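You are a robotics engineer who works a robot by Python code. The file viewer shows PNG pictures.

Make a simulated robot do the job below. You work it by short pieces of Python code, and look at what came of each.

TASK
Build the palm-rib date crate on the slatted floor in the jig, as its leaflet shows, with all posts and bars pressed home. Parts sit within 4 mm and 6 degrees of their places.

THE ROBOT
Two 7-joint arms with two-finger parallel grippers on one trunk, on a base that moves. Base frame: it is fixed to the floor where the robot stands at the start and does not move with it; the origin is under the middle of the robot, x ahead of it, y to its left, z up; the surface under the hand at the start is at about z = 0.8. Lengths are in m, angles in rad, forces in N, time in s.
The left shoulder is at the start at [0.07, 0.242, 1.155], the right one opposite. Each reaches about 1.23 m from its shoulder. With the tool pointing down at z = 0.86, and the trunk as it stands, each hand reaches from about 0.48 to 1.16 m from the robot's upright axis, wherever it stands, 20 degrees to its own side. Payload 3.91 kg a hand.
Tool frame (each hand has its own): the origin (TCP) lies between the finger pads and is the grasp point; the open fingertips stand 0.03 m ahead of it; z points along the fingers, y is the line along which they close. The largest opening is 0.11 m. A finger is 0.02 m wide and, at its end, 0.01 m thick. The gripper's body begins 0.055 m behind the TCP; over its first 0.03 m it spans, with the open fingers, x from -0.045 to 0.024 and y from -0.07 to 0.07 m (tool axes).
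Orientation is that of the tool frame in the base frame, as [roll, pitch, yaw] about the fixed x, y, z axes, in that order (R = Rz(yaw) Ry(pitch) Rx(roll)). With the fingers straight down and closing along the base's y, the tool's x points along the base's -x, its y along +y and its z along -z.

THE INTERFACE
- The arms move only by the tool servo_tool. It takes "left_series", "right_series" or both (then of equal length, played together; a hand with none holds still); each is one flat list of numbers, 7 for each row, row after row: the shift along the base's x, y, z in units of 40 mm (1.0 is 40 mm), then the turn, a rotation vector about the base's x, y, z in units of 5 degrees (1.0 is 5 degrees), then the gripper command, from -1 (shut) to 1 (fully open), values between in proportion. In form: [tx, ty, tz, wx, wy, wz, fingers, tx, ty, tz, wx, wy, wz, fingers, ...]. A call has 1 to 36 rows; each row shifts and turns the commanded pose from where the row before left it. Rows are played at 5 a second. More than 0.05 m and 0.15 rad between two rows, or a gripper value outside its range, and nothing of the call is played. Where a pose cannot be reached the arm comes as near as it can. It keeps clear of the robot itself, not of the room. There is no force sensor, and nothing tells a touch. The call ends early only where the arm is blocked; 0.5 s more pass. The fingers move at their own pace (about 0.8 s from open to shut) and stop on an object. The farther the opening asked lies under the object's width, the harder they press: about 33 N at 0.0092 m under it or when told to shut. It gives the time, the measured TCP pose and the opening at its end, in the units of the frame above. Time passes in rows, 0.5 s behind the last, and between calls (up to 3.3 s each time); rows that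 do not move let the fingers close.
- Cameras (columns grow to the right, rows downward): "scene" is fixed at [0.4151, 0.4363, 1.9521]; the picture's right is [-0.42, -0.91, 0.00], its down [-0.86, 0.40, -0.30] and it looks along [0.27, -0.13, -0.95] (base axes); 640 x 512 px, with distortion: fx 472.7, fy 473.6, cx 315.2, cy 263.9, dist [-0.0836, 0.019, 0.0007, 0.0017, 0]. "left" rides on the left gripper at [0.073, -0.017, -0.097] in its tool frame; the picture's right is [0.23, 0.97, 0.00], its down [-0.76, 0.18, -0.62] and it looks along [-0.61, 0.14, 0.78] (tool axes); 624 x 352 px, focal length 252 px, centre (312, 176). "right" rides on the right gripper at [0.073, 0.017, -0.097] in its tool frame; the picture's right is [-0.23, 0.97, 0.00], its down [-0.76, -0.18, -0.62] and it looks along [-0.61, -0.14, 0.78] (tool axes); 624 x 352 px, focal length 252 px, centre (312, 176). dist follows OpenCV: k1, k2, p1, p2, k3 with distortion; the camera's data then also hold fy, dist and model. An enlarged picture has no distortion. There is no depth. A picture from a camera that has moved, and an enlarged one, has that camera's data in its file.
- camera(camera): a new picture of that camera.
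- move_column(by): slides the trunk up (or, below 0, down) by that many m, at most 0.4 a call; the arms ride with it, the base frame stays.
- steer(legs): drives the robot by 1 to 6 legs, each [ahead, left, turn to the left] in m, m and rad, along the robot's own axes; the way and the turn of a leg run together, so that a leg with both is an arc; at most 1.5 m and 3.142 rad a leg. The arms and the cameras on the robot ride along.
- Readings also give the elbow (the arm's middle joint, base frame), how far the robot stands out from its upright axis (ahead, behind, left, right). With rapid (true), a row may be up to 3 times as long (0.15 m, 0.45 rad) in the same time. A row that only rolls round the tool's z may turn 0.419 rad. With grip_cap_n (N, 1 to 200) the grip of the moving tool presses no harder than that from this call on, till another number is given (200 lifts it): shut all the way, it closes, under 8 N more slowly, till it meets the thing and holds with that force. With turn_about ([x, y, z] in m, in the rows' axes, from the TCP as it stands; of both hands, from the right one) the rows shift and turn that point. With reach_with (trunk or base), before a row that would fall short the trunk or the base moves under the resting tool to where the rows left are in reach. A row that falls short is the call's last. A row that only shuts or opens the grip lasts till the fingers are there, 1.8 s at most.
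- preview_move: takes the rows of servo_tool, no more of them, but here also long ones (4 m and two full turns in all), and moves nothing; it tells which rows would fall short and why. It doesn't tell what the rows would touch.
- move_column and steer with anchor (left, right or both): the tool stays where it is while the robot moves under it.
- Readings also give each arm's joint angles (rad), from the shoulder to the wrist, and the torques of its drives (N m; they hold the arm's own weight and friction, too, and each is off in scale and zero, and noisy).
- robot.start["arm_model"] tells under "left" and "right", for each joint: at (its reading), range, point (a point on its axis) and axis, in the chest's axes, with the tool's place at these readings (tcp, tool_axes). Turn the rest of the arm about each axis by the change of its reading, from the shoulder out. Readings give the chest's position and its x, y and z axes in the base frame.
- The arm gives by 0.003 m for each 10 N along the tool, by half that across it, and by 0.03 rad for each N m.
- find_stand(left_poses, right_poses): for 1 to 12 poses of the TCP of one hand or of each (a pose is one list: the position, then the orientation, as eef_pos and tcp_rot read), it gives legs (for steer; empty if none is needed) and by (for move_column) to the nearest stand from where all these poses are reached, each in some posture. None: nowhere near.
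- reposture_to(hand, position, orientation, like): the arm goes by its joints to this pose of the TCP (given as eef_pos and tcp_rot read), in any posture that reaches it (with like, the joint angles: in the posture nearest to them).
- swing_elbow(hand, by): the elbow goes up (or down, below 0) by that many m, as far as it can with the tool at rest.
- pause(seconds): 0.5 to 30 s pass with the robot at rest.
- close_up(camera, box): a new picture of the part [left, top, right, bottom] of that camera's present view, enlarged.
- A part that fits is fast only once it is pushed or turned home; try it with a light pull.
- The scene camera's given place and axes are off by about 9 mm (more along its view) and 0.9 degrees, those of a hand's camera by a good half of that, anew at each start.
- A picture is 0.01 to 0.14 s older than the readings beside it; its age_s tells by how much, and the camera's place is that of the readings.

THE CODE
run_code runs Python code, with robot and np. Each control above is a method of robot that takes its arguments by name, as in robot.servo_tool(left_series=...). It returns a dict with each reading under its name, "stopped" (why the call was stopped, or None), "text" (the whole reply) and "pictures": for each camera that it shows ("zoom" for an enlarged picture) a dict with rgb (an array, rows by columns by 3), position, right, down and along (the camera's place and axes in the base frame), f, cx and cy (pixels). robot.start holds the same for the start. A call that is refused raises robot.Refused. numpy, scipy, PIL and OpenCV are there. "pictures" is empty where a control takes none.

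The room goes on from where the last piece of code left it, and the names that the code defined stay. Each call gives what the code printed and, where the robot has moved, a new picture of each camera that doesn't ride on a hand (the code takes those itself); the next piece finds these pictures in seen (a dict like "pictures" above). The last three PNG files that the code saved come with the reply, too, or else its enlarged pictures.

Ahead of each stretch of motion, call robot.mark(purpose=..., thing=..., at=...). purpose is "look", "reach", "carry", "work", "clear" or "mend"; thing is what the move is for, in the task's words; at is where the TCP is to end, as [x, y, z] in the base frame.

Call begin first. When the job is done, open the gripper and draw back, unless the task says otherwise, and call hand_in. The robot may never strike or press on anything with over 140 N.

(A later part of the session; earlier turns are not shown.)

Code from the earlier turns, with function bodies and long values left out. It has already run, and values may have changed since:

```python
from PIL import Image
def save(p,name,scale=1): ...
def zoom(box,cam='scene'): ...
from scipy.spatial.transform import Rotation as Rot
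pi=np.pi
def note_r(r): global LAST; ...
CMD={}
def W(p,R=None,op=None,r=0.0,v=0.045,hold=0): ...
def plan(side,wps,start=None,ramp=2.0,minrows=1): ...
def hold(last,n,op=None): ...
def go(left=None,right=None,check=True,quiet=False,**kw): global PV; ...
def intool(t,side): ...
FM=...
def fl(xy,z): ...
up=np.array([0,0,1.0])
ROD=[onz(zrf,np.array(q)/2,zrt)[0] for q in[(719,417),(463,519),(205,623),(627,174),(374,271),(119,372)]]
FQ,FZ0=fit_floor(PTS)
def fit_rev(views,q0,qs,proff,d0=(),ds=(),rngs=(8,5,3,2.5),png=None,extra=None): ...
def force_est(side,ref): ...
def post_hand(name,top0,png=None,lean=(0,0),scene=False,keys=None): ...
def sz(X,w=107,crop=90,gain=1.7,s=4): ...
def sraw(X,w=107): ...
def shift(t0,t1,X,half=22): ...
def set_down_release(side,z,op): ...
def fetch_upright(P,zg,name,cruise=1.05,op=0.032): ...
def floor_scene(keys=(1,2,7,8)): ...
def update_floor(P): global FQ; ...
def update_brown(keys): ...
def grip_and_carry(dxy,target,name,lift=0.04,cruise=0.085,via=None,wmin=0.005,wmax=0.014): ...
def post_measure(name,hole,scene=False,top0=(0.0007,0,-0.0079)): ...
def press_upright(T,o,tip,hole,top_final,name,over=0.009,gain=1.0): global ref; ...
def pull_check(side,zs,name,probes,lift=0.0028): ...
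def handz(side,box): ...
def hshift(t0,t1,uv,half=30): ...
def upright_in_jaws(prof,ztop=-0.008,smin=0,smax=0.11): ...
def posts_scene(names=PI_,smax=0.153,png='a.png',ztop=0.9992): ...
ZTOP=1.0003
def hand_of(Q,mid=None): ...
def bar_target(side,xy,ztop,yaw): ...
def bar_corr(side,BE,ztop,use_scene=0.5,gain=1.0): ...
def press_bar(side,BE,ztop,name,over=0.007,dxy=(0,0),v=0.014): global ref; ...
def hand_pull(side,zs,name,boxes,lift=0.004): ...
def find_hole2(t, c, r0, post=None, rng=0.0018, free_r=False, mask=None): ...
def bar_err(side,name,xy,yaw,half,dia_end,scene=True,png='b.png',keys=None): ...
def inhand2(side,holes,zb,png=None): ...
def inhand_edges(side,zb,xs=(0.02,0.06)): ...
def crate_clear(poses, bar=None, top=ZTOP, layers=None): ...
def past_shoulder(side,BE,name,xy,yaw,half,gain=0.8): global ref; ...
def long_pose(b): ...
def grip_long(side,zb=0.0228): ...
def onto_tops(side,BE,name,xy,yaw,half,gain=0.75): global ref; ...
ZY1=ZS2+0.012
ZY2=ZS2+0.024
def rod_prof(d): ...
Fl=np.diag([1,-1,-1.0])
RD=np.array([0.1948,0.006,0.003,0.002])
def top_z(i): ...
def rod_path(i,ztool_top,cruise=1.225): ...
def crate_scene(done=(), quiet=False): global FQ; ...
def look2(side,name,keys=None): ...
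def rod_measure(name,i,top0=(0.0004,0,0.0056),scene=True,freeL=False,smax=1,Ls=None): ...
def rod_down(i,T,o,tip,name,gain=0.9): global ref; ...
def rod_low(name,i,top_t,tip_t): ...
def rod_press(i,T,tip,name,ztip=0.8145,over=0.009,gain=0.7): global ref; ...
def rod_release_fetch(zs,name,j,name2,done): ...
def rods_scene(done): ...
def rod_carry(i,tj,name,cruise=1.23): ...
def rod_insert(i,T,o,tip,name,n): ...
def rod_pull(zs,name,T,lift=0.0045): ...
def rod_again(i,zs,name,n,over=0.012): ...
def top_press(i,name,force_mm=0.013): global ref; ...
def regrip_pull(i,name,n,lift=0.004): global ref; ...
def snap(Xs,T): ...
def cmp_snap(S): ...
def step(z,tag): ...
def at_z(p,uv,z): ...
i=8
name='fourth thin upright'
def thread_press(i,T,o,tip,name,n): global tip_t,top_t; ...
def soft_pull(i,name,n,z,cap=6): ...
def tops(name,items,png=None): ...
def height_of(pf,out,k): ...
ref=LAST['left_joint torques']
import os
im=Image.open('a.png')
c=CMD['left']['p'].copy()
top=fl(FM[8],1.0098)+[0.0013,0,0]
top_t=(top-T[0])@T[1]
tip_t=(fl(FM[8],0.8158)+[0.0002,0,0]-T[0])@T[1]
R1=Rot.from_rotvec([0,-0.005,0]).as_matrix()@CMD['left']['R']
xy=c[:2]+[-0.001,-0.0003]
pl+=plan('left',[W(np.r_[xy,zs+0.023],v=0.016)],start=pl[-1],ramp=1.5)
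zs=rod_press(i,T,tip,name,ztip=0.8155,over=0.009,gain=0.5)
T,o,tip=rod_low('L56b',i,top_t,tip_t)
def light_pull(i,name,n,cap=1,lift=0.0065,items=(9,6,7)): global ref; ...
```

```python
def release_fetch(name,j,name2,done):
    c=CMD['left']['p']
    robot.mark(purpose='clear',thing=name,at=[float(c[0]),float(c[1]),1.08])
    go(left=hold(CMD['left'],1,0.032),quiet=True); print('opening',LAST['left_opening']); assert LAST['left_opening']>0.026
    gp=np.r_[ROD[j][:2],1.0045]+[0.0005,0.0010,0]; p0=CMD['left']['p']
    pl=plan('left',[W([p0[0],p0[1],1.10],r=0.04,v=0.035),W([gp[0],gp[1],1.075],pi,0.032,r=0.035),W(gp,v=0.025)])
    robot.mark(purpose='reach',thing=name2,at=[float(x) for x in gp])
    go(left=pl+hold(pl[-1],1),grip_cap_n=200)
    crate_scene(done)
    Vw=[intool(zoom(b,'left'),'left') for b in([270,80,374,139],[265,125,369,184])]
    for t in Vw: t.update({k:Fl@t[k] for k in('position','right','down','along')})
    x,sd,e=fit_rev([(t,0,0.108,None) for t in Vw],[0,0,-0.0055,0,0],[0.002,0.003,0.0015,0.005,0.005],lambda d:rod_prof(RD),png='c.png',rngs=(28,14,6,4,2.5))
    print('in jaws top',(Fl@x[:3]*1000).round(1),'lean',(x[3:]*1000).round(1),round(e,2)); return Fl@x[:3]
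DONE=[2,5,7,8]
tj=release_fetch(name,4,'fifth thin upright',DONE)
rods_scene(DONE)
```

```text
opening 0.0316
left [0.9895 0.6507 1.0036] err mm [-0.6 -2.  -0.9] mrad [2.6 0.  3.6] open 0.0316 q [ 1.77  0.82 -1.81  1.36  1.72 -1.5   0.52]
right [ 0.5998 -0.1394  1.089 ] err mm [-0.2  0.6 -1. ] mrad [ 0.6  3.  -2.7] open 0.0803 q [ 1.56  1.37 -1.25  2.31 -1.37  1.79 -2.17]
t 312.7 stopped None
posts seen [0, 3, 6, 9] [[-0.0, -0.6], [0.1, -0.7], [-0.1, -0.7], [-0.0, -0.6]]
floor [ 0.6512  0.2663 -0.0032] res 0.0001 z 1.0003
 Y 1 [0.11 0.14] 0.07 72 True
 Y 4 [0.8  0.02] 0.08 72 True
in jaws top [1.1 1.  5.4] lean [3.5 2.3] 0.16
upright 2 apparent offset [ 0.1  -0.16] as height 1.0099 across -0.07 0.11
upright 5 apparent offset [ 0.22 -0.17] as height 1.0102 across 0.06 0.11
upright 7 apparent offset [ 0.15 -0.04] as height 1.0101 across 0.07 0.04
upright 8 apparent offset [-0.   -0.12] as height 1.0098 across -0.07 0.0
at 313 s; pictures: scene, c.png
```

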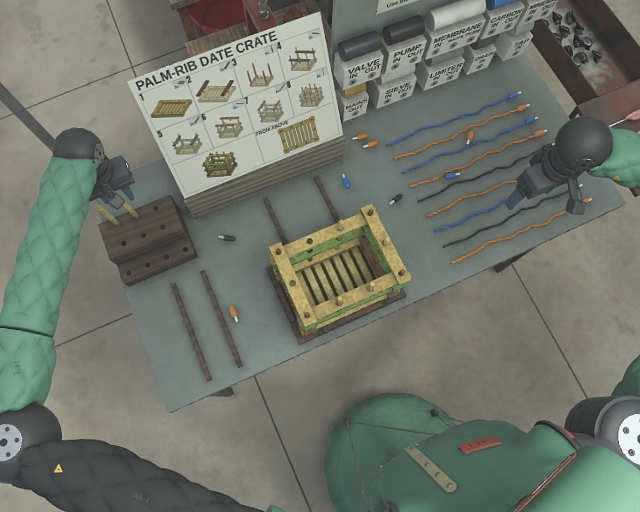

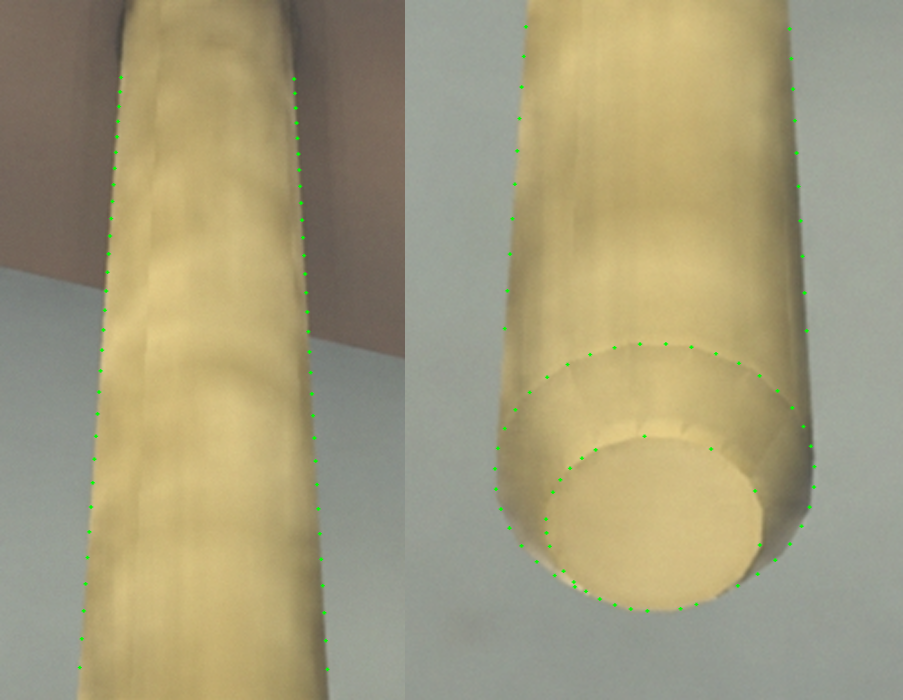

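```python
i=1; name='fifth thin upright'
rod_carry(i,tj,name)
T,o,a,tip,x=rod_measure('L58',i,top0=[tj[0],0,tj[2]],scene=True)
```

```text
opening 0.0107
left [0.726  0.3022 1.1772] err mm [-0.3 -0.9  0.5] mrad [4.6 0.  3.6] open 0.0107 q [ 2.02  0.62 -1.69  1.96  1.96 -1.57  1.32]
right [ 0.5993 -0.1402  1.0888] err mm [-0.7 -0.2 -1.2] mrad [ 2.6  1.  -2.7] open 0.0803 q [ 1.55  1.37 -1.26  2.31 -1.38  1.78 -2.17]
t 317.7 stopped None
L58  Y1(0.7,-0.9)
 sh [-0.4  0.9 -0.1 -0.3  1.3 -0.8] rms 0.02
 shaft only [7.2450e+02 3.0150e+02 1.1724e+03 1.0000e+00 4.6000e+00 1.9400e+02] [0.25 0.08 0.37 2.18 0.66 0.01]
 with tip [ 724.3  301.4 1172.6    2.6    4.7  194. ] [0.15 0.06 0.24 0.78 0.43 0.01] 0.24
top in tool [0.002  0.     0.0047] tip in tool [ 0.0017 -0.      0.1987]
axis-tip [ 1.49  0.72 -9.37] true-cmd [-0.  -1.7  0.6]
at 318 s; pictures: scene, a.png
```

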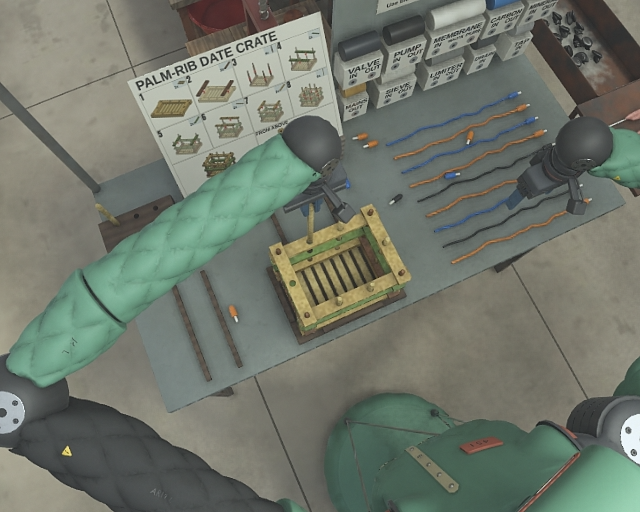

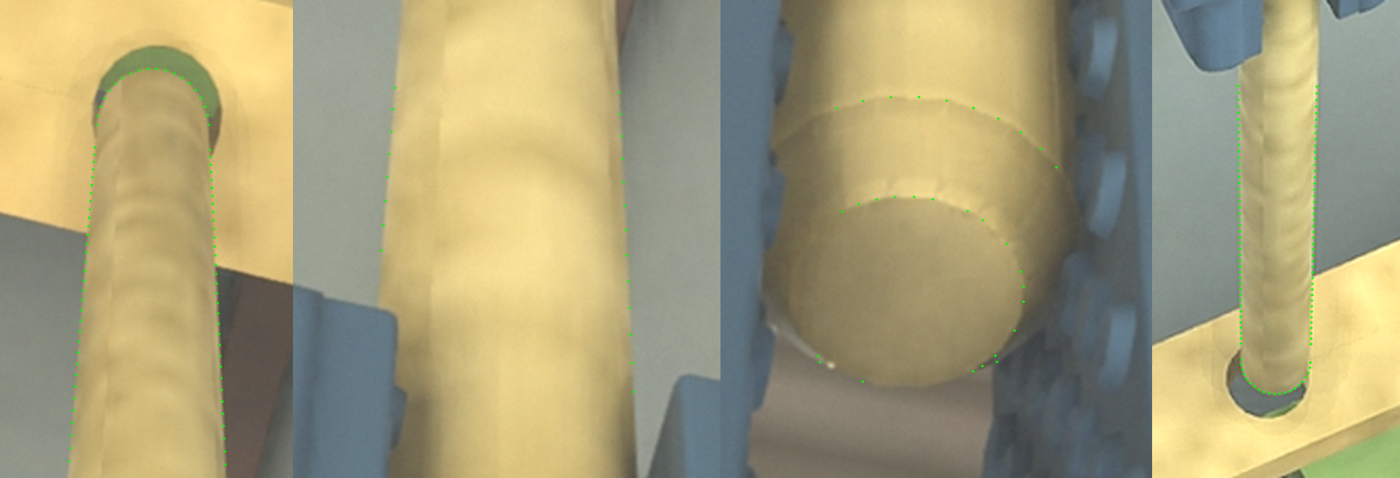

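```python
zs,T=thread_press(i,T,o,tip,name,59)
```

```text
left [0.7281 0.3015 1.0367] err mm [ 0.4 -2.3 -0.2] mrad [ 4.6 -2.   3.6] open 0.0107 q [ 1.89  0.62 -1.79  2.03  1.78 -1.43  1.37]
right [ 0.5995 -0.1401  1.089 ] err mm [-0.5 -0.1 -1. ] mrad [ 2.6  3.  -2.7] open 0.0803 q [ 1.56  1.37 -1.25  2.31 -1.37  1.79 -2.17]
t 320.4 stopped None
F [-5.1  4.9  1.5]
L59a  Y1(0.1,-0.6) Y4(0.3,-0.1)
 sh [-0.1  0.5 -0.2 -0.6 -0.3  1.2] rms 0.72
slip in jaws mm 0.03 top z 1.0317 tip [0.7265 0.3027 0.8377] axis-tip [-0.18  0.42 -3.94] true-cmd [-0.  -2.  -0.4]
left [0.7285 0.3017 1.0132] err mm [ 0.9 -2.4  8.5] mrad [2.6 0.  3.6] open 0.0107 q [ 1.86  0.63 -1.8   2.03  1.75 -1.42  1.37]
right [ 0.5993 -0.1399  1.0888] err mm [-0.7  0.1 -1.2] mrad [ 2.6  1.  -2.7] open 0.0803 q [ 1.56  1.37 -1.26  2.31 -1.38  1.79 -2.17]
t 322.0 stopped None
F [ -3.5  -2.9 -17.1] z-seat mm -0.5
L59b  Y1(-0.4,-1.0) Y4(-0.2,-0.6)
 sh [ 0.3  0.9 -0.1 -0.4  0.4  0.2] rms 0.97
slip in jaws mm -0.07 top z 1.009 tip [0.7271 0.304  0.815 ] axis-tip [-0.75 -0.93 18.82] true-cmd [ 0.9 -0.6  8.9]
top-axis [ 0.16  0.46 -0.26]
at 322 s; pictures: scene, a.png, b.png
```

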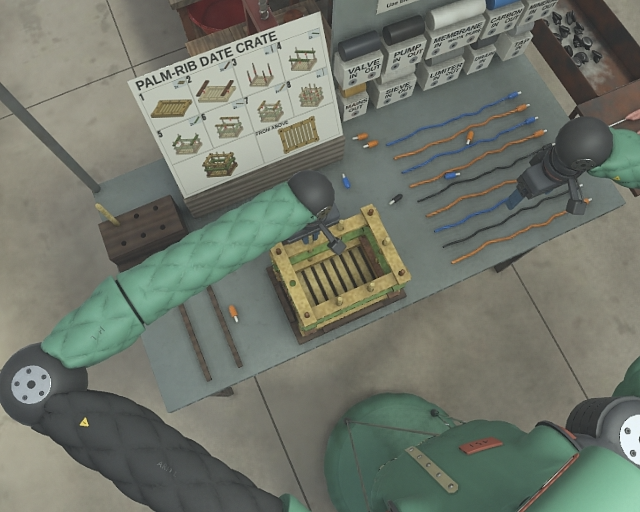

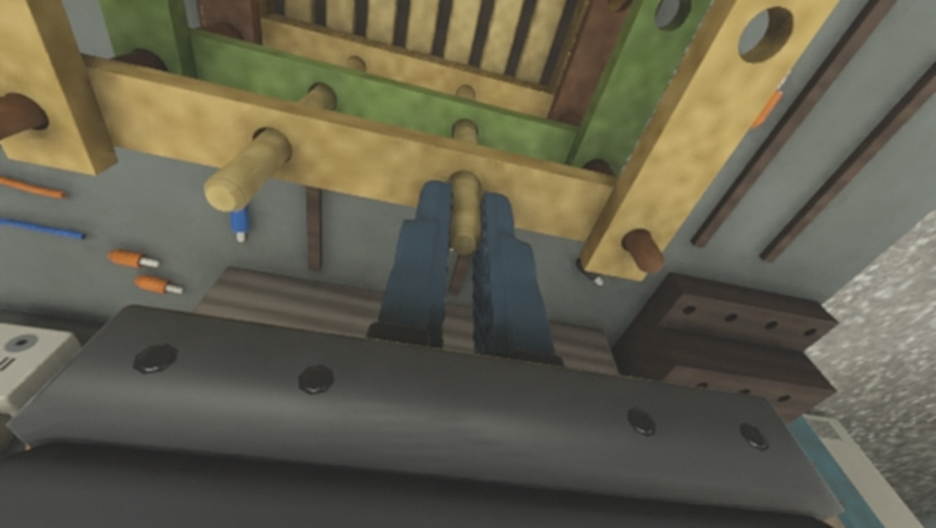

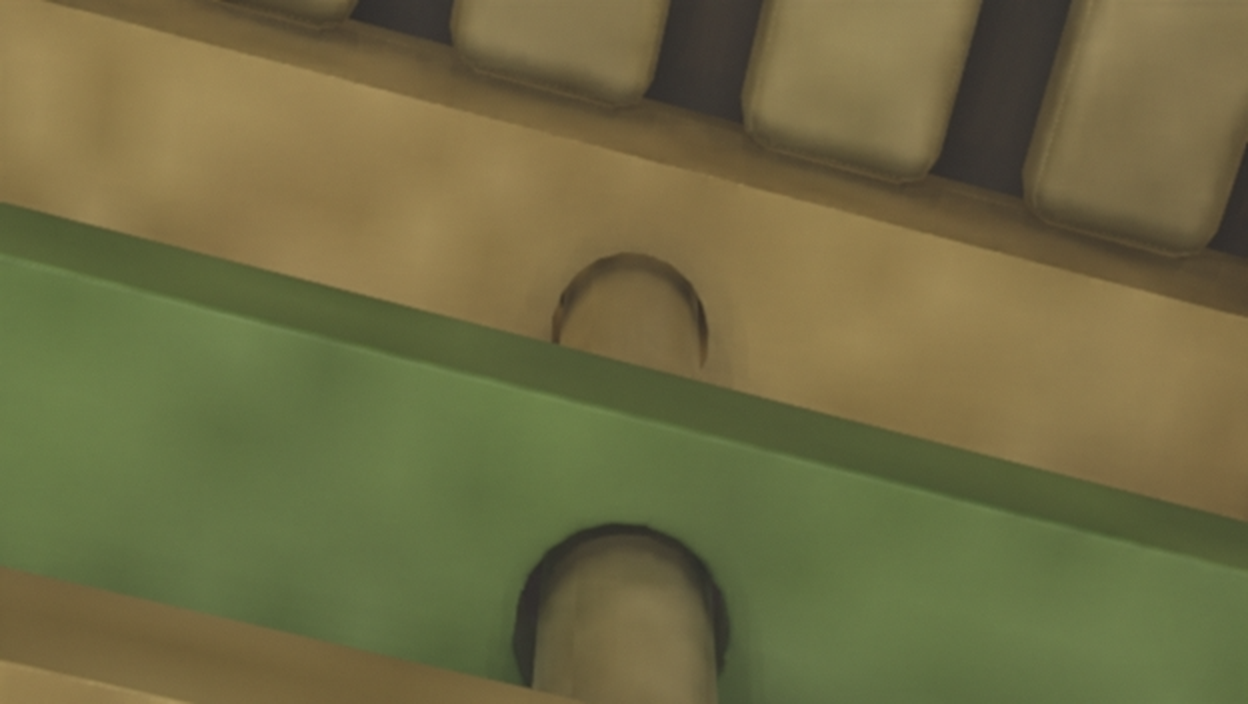

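```python
S=snap([fl(FM[0],ZTOP),fl(FM[2],1.0098),fl(FM[4],ZY2)],T)
light_pull(i,name,60,cap=3); cmp_snap(S)
```

```text
rose 6.2 opening 0.0118 F [ 1.4 -0.1  7.5]
   px [ -6 -10] 0.98   px [  3 -31] 0.975   px [-25   0] 0.989  crate relative to hand, mm [-0.14 -0.54 -2.08]
at 324 s; pictures: scene, a.png, b.png, c.png
```

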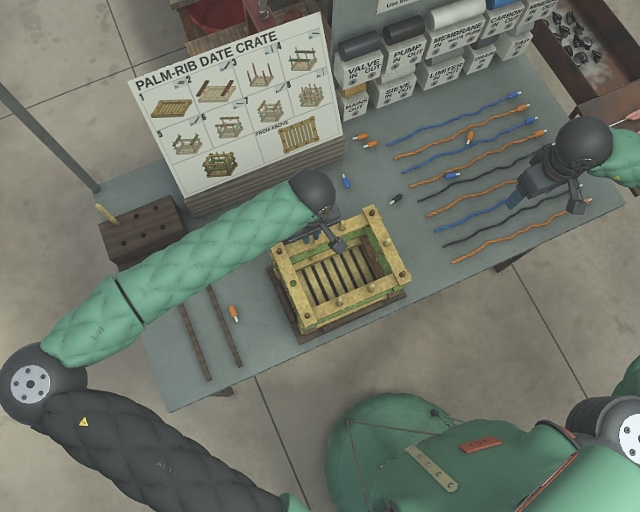

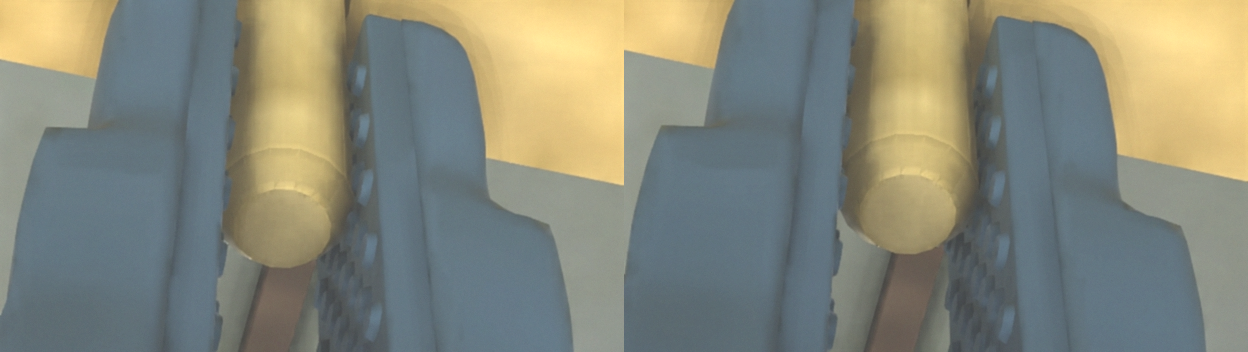

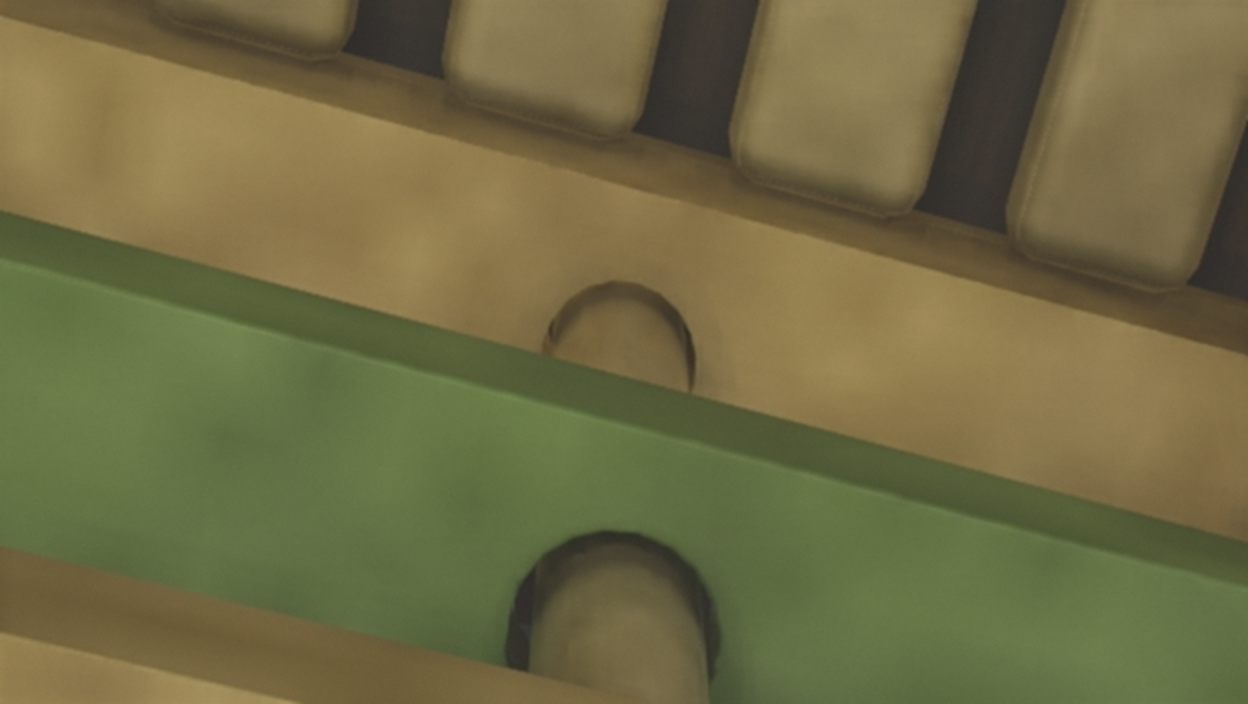

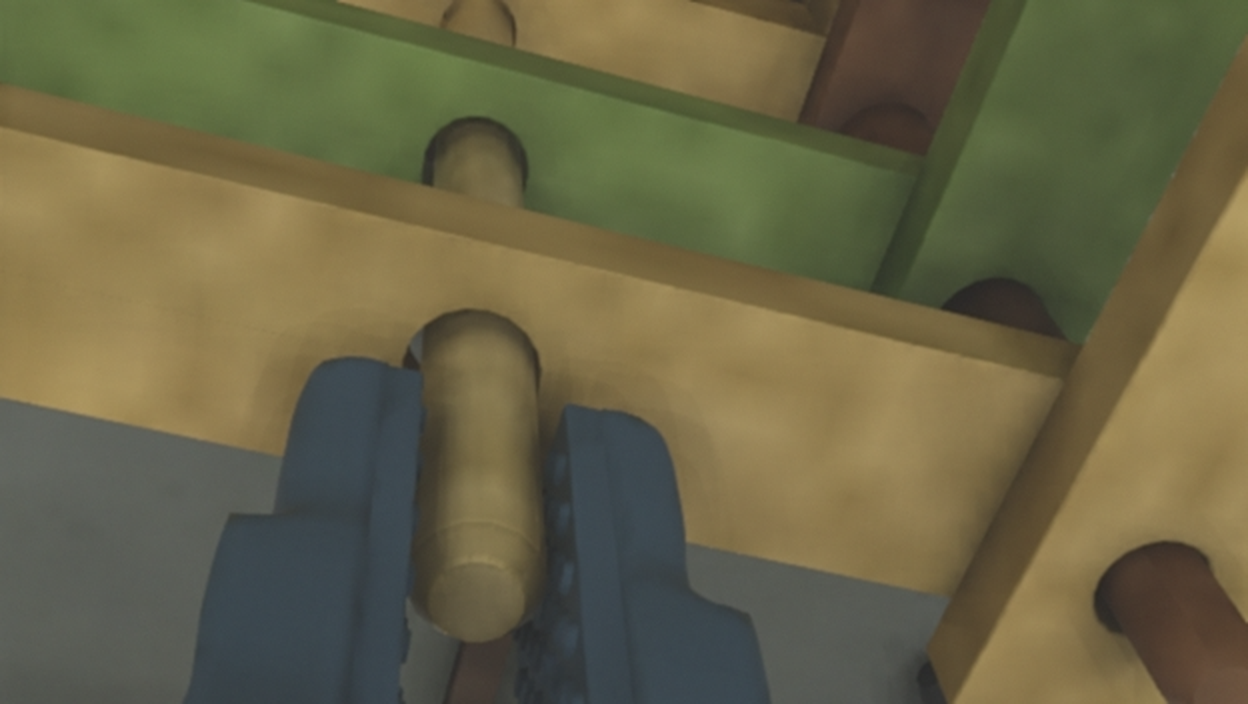

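```python
c=CMD['left']['p'].copy()
robot.mark(purpose='work',thing=name+': set the crate down after the pull',at=[float(c[0]),float(c[1]),1.0125])
go(left=plan('left',[W([c[0],c[1],1.0118],v=0.003)],ramp=1),quiet=True); print(LAST['left_eef_pos'],force_est('left',ref)); cmp_snap(S)
save(zoom([258,35,362,94],'left'),'b.png',2)
DONE=[2,5,7,8,1]
tj=release_fetch(name,5,'sixth thin upright',DONE)
rods_scene(DONE)
```

```text
[0.7276, 0.3032, 1.016] [ 0.8 -3.1 -3.6]
   px [-8 -9] 0.99   px [13 -7] 0.982   px [-16   1] 0.995  crate relative to hand, mm [ 0.3   0.07 -1.64]
opening 0.0316
left [0.9878 0.7022 1.0059] err mm [-2.2 -0.5  1.4] mrad [5.6 0.  4.6] open 0.0316 q [ 1.78  0.86 -1.83  1.33  1.72 -1.5   0.45]
right [ 0.6014 -0.1397  1.0884] err mm [ 1.4  0.3 -1.6] mrad [ 0.6  3.  -2.7] open 0.0803 q [ 1.55  1.37 -1.26  2.31 -1.38  1.78 -2.17]
t 329.9 stopped None
posts seen [0, 3, 6, 9] [[-0.1, -0.1], [0.0, -0.2], [0.0, -0.1], [-0.0, -0.1]]
floor [ 0.6512  0.2662 -0.0033] res 0.0001 z 1.0003
 Y 4 [ 0.88 -0.16] 0.09 72 True
in jaws top [ 0.3 -0.5  6.4] lean [2.2 5.2] 0.17
upright 2 apparent offset [ 0.13 -0.15] as height 1.01 across -0.05 0.23
upright 5 apparent offset [ 0.17 -0.07] as height 1.0099 across 0.08 0.15
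upright 7 apparent offset [ 0.15 -0.03] as height 1.0101 across 0.07 0.11
upright 8 apparent offset [ 0.05 -0.24] as height 1.0103 across -0.11 0.0
upright 1 apparent offset [ 0.29 -0.03] as height 1.0103 across 0.09 0.18
at 330 s; pictures: scene, b.png, c.png
```

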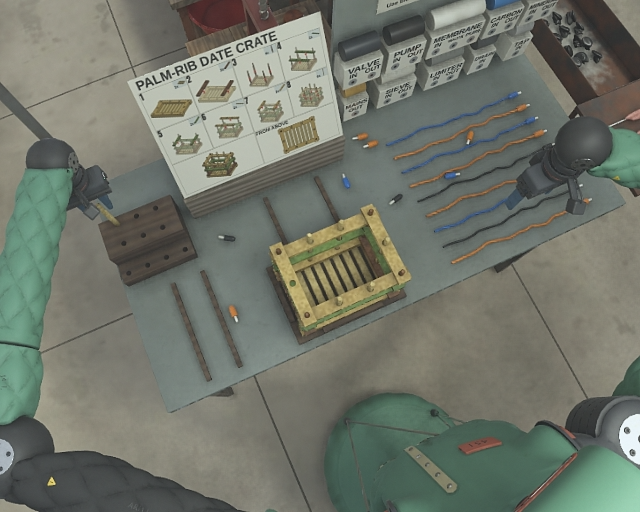

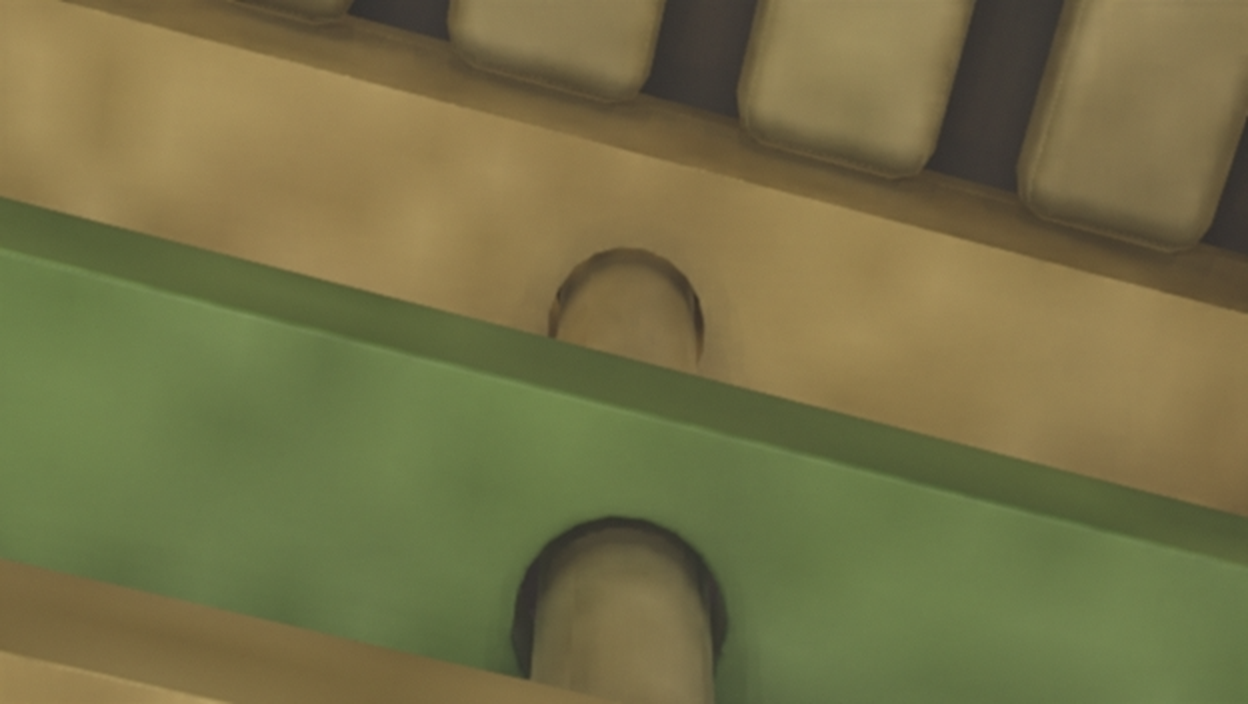

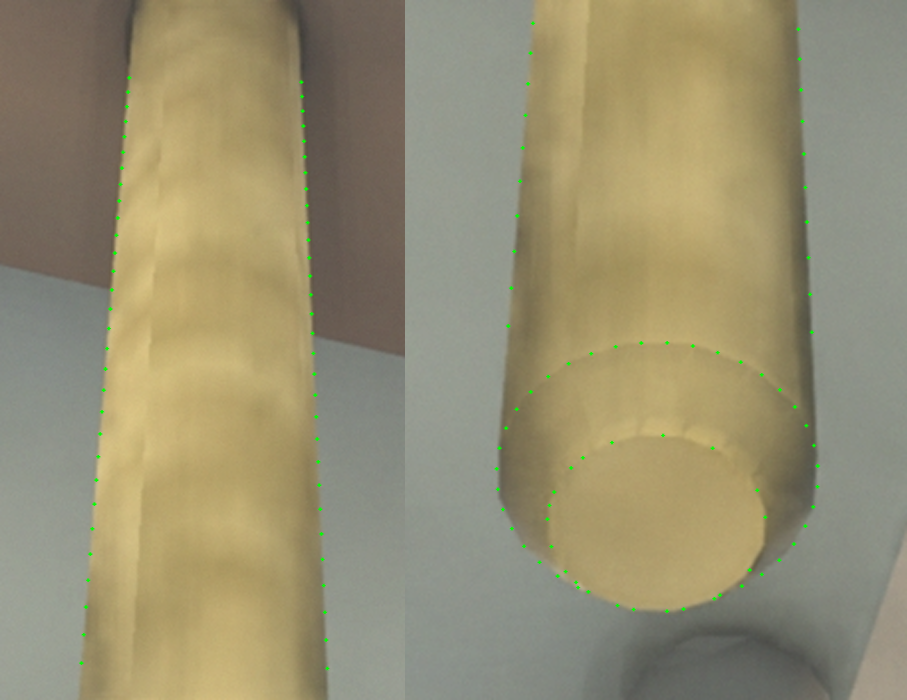

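```python
i=4; name='sixth thin upright'
rod_carry(i,tj,name)
save(sraw(fl(FM[4],1.0)),'b.png',1)
T,o,a,tip,x=rod_measure('L61',i,top0=[tj[0],0,tj[2]],scene=False)
```

```text
opening 0.0105
left [0.6533 0.3762 1.1899] err mm [ 1.7 -0.   0.3] mrad [ 7.6 -1.   2.6] open 0.0105 q [ 2.1   0.79 -1.7   2.14  2.01 -1.59  1.34]
right [ 0.5995 -0.1379  1.0875] err mm [-0.5  2.1 -2.5] mrad [ 2.6  3.  -2.7] open 0.0803 q [ 1.55  1.37 -1.26  2.31 -1.38  1.79 -2.17]
t 335.1 stopped None
L61  Y4(-0.3,0.5)
 sh [ 0.2 -0.2  0.  -0.9 -0.4 -1.1] rms 0.19
 shaft only [ 652.5  374.9 1183.3    2.5    6.9  194. ] [0.31 0.09 0.44 3.31 0.88 0.01]
 with tip [6.5260e+02 3.7490e+02 1.1832e+03 9.0000e-01 6.4000e+00 1.9400e+02] [0.3  0.09 0.44 1.15 0.51 0.01] 0.22
top in tool [0.0002 0.0002 0.0066] tip in tool [1.000e-04 0.000e+00 2.006e-01]
axis-tip [-1.24  0.05 -7.96] true-cmd [ 1.2 -1.5  0.1]
at 335 s; pictures: scene, b.png, a.png
```

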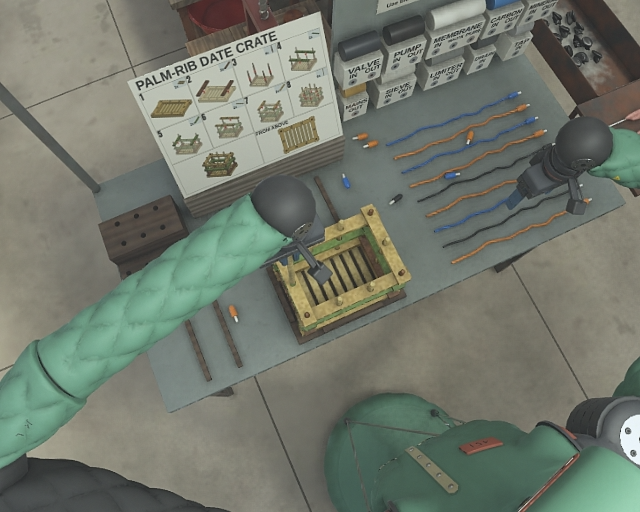

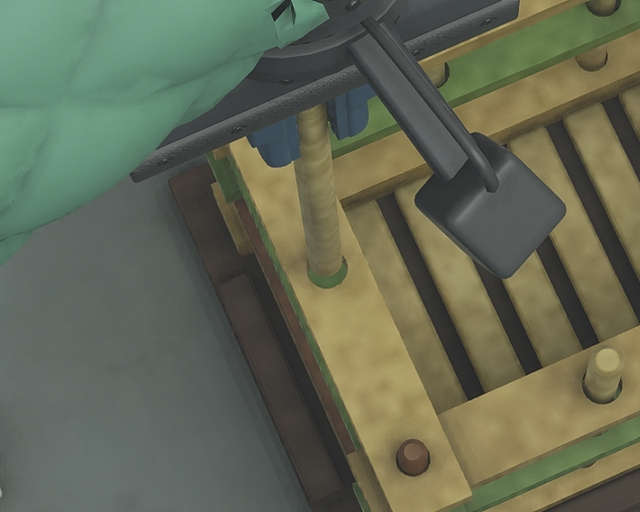

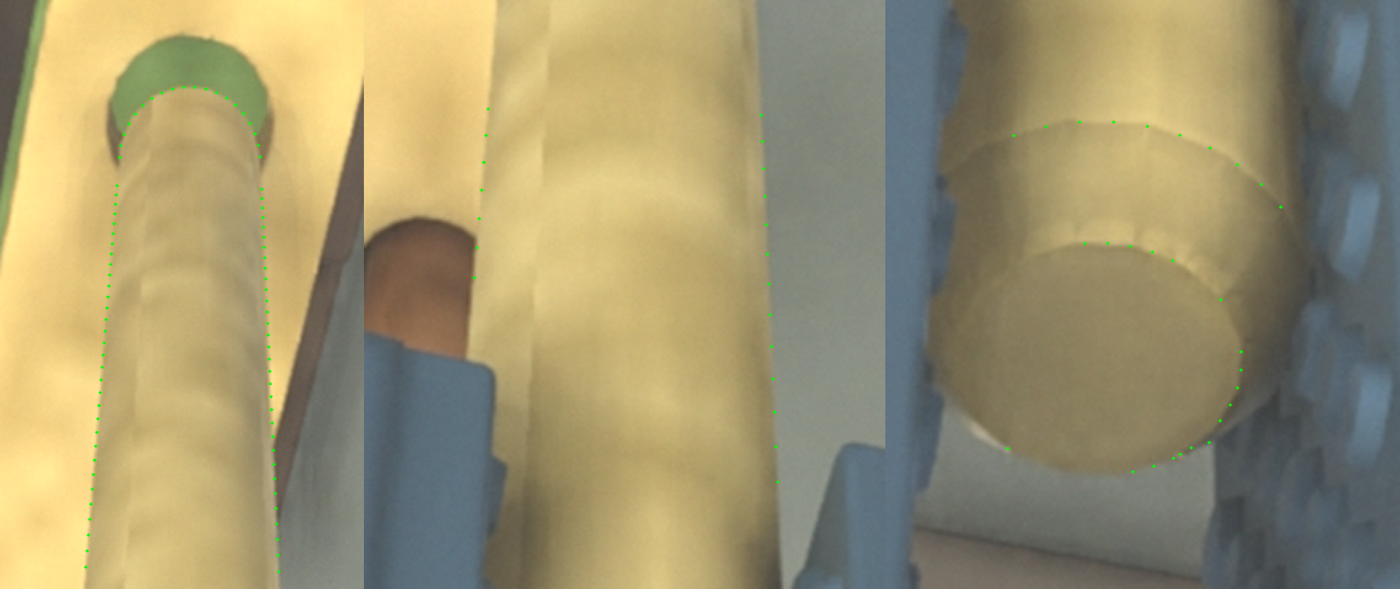

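```python
T,o,a,tip,x=rod_measure('L61',i,top0=[tj[0],0,tj[2]],scene=True)
assert np.linalg.norm((fl(FM[i],0)-tip)[:2])<0.003
zs,T=thread_press(i,T,o,tip,name,62)
```

```text
L61  Y4(-0.3,0.5)
 sh [ 0.2 -0.2  0.  -1.  -0.4 -1.1] rms 0.1
 shaft only [ 6.5230e+02  3.7480e+02  1.1837e+03 -2.0000e-01  6.3000e+00  1.9400e+02] [0.27 0.08 0.39 2.36 0.7  0.01]
 with tip [ 652.   374.7 1184.1    3.1    7.   194. ] [0.19 0.07 0.28 0.86 0.45 0.01] 0.38
top in tool [0.0008 0.     0.0057] tip in tool [ 0.0003 -0.      0.1997]
axis-tip [-1.04  0.12 -8.87] true-cmd [ 1.2 -1.5  0.1]
left [0.6504 0.3754 1.0522] err mm [-0.5 -0.9  1.9] mrad [ 7.6 -1.   2.6] open 0.0105 q [ 1.96  0.8  -1.81  2.24  1.8  -1.44  1.4 ]
right [ 0.5996 -0.1379  1.0875] err mm [-0.4  2.1 -2.5] mrad [ 2.6  3.  -2.7] open 0.0803 q [ 1.55  1.37 -1.26  2.31 -1.38  1.78 -2.17]
t 337.5 stopped None
F [-7.8  3.3  4.3]
L62a  Y4(-1.9,-0.2)
 sh [ 1.7  0.2  0.4 -0.7 -0.3 -2.1] rms 0.24
slip in jaws mm 0.08 top z 1.0469 tip [0.6515 0.3764 0.8529] axis-tip [  0.02  -0.16 -19.21] true-cmd [ 0.6 -1.5  2.3]
left [0.6512 0.3752 1.0146] err mm [ 0.2 -1.   8.9] mrad [ 6.6 -5.   6.6] open 0.0106 q [ 1.9   0.8  -1.83  2.24  1.73 -1.42  1.41]
right [ 0.5991 -0.1379  1.0874] err mm [-0.9  2.1 -2.6] mrad [ 2.6  1.  -2.7] open 0.0803 q [ 1.55  1.37 -1.26  2.31 -1.38  1.78 -2.17]
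t 339.6 stopped None
F [ -4.5   1.8 -24.5] z-seat mm -0.1
L62b 
 sh [-0.3 -0.2 -0.  -0.9  0.9  0.6] rms None
slip in jaws mm -0.7 top z 1.0097 tip [0.6524 0.3769 0.8157] axis-tip [-0.88 -0.64 18.82] true-cmd [ 0.6 -0.8  8.9]
top-axis [-0.79 -0.88  0.36]
at 340 s; pictures: scene, a.png, b.png
```

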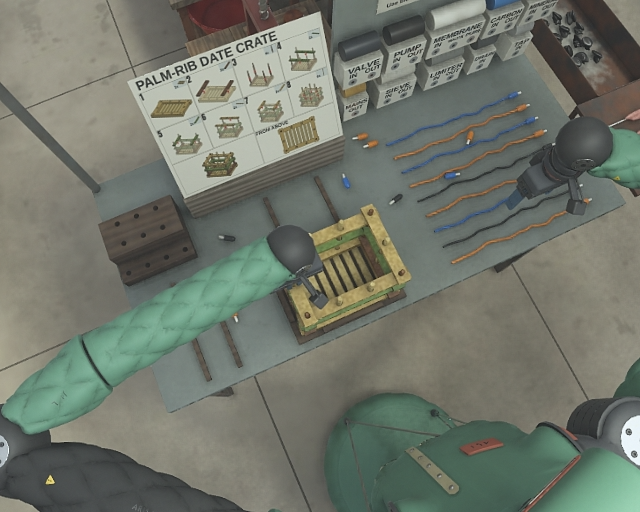

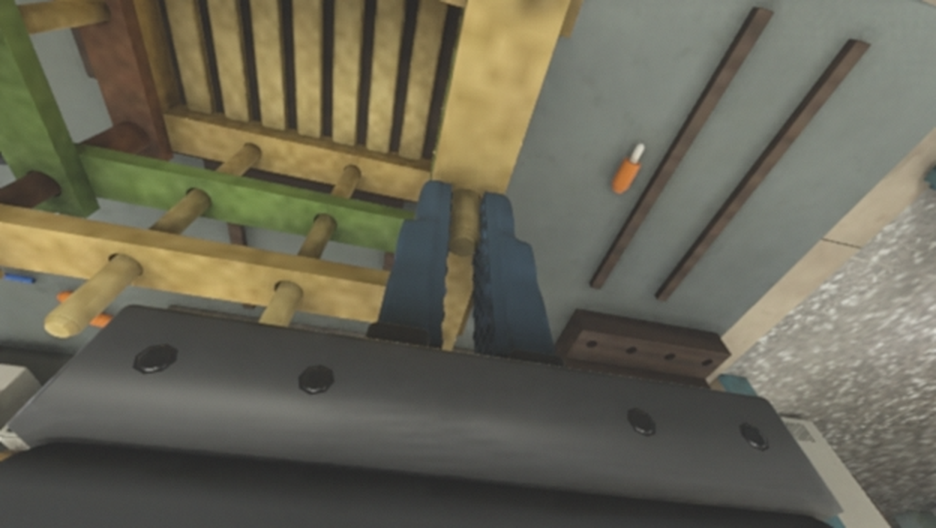

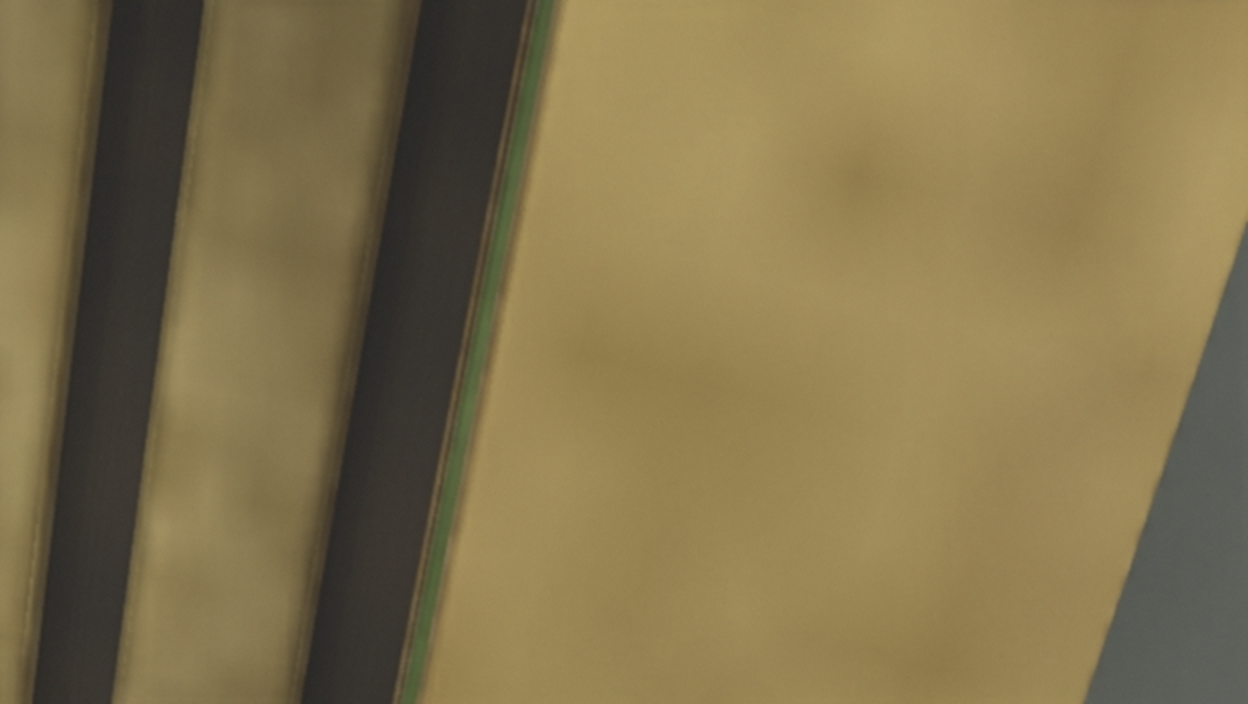

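```python
S=snap([fl(FM[2],1.0098),fl(FM[2],ZY1),fl(FM[1],ZY1),fl([0.03,0.11],ZY2)+[0,0.015,0]],T)
light_pull(i,name,63,cap=3,lift=0.0055); cmp_snap(S)
save(robot.camera(camera='left')['pictures']['left'],'b.png',1.5)
```

```text
rose 1.8 opening 0.0111 F [ 0.1  4.4 12. ]
   px [  7 -16] 0.996   px [  5 -10] 0.997   px [-2 -8] 0.996   px [6 1] 0.991  crate relative to hand, mm [-0.59  0.16 -0.81]
at 342 s; pictures: scene, a.png, c.png, b.png
```

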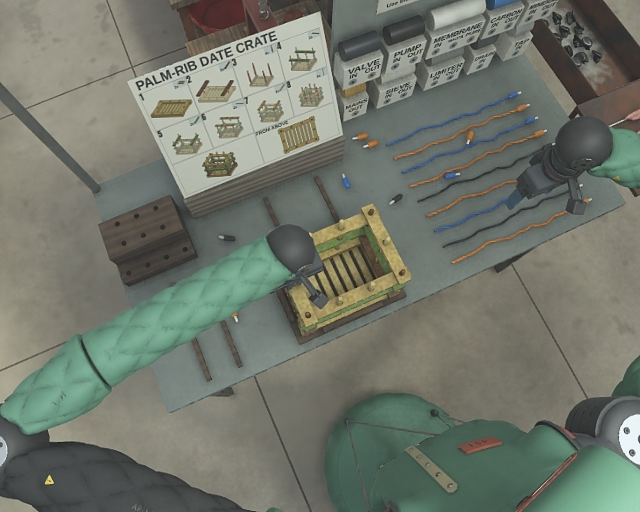

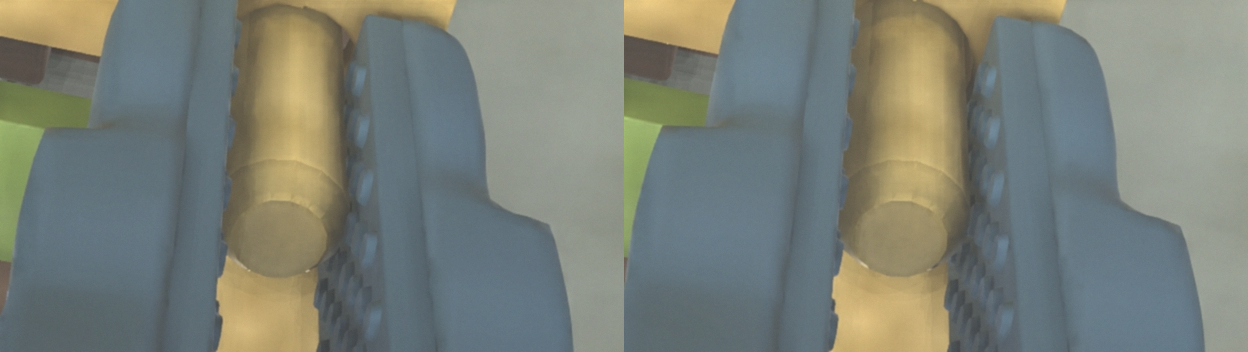

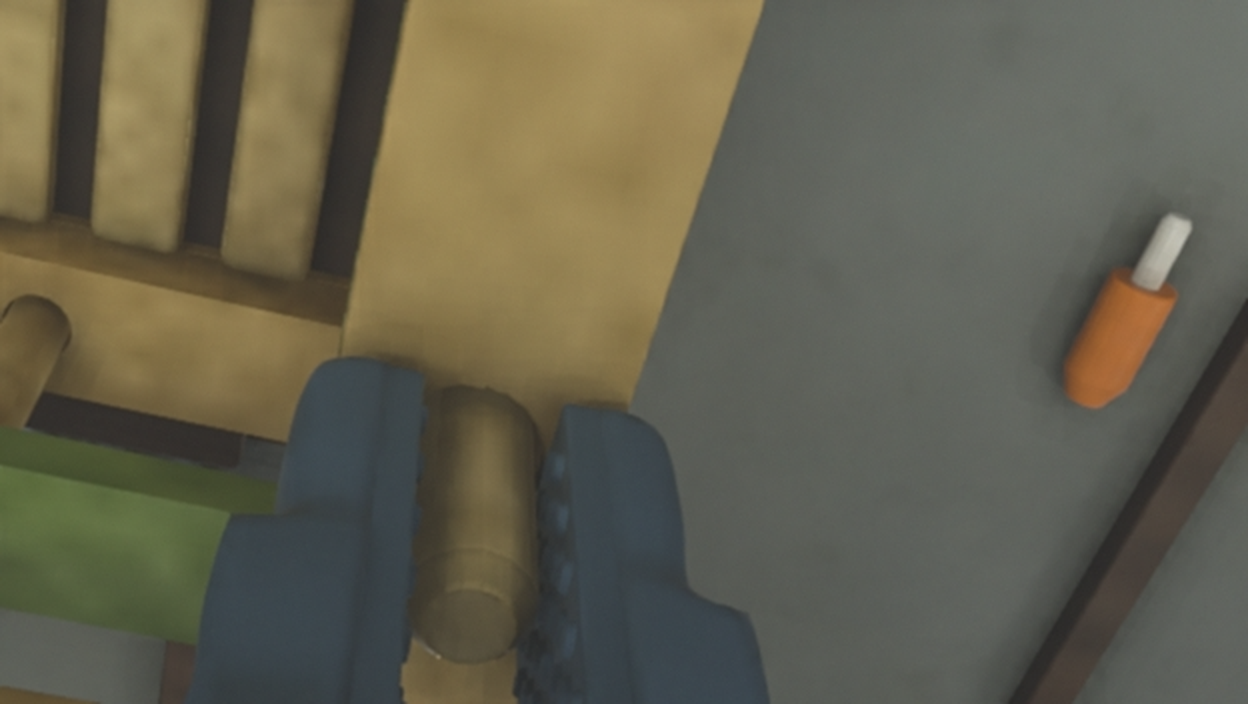

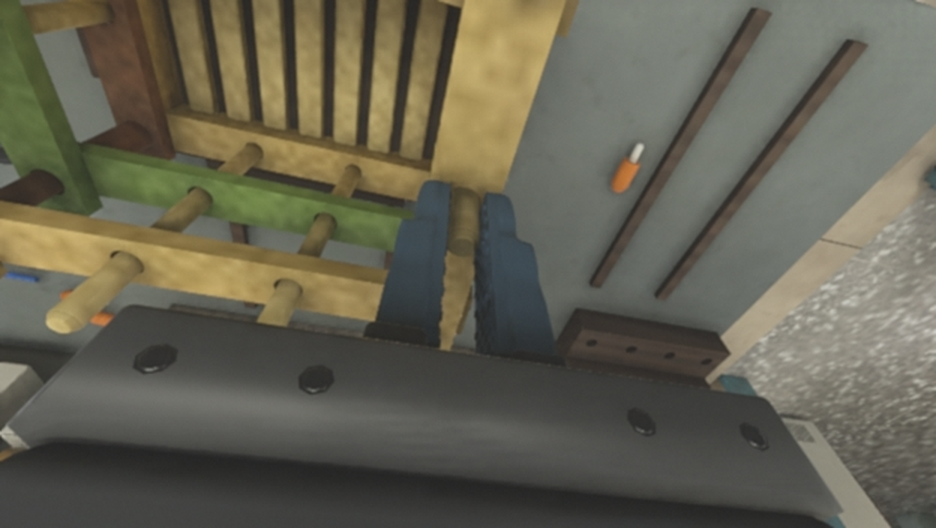

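```python
c=CMD['left']['p'].copy(); z1=LAST['left_eef_pos'][2]; B=zoom([262,125,366,184],'left')
S2=snap([np.array([0.70,0.53,0.80])],T); P0=robot.camera(camera='left')['pictures']['left']
go(left=plan('left',[W(c+up*0.003,v=0.002)],ramp=1),quiet=True); A=zoom([262,125,366,184],'left')
print('rose further',round((LAST['left_eef_pos'][2]-z1)*1000,1),'lag',round((CMD['left']['p'][2]-LAST['left_eef_pos'][2])*1000,1),'opening',LAST['left_opening'],'F',force_est('left',ref)); cmp_snap(S)
Image.fromarray(np.clip(np.hstack([np.asarray(B['rgb']),np.asarray(A['rgb'])])*1.6,0,255).astype(np.uint8)).save('a.png')
P1=robot.camera(camera='left')['pictures']['left']
gb=np.asarray(P0['rgb']).astype(float).mean(2); ga=np.asarray(P1['rgb']).astype(float).mean(2); ga*=gb.mean()/ga.mean()
Image.fromarray(np.clip(np.stack([gb,ga,ga],2)*1.4,0,255).astype(np.uint8)).resize((1248,704),Image.BICUBIC).save('b.png')
```

```text
rose further 2.7 lag 4.0 opening 0.0117 F [ 1.8  5.1 10.4]
   px [ 23 -33] 0.989   px [ 17 -21] 0.993   px [  2 -18] 0.991   px [7 0] 0.976  crate relative to hand, mm [-0.44  0.22 -2.58]
at 343 s; pictures: scene, a.png, b.png
```

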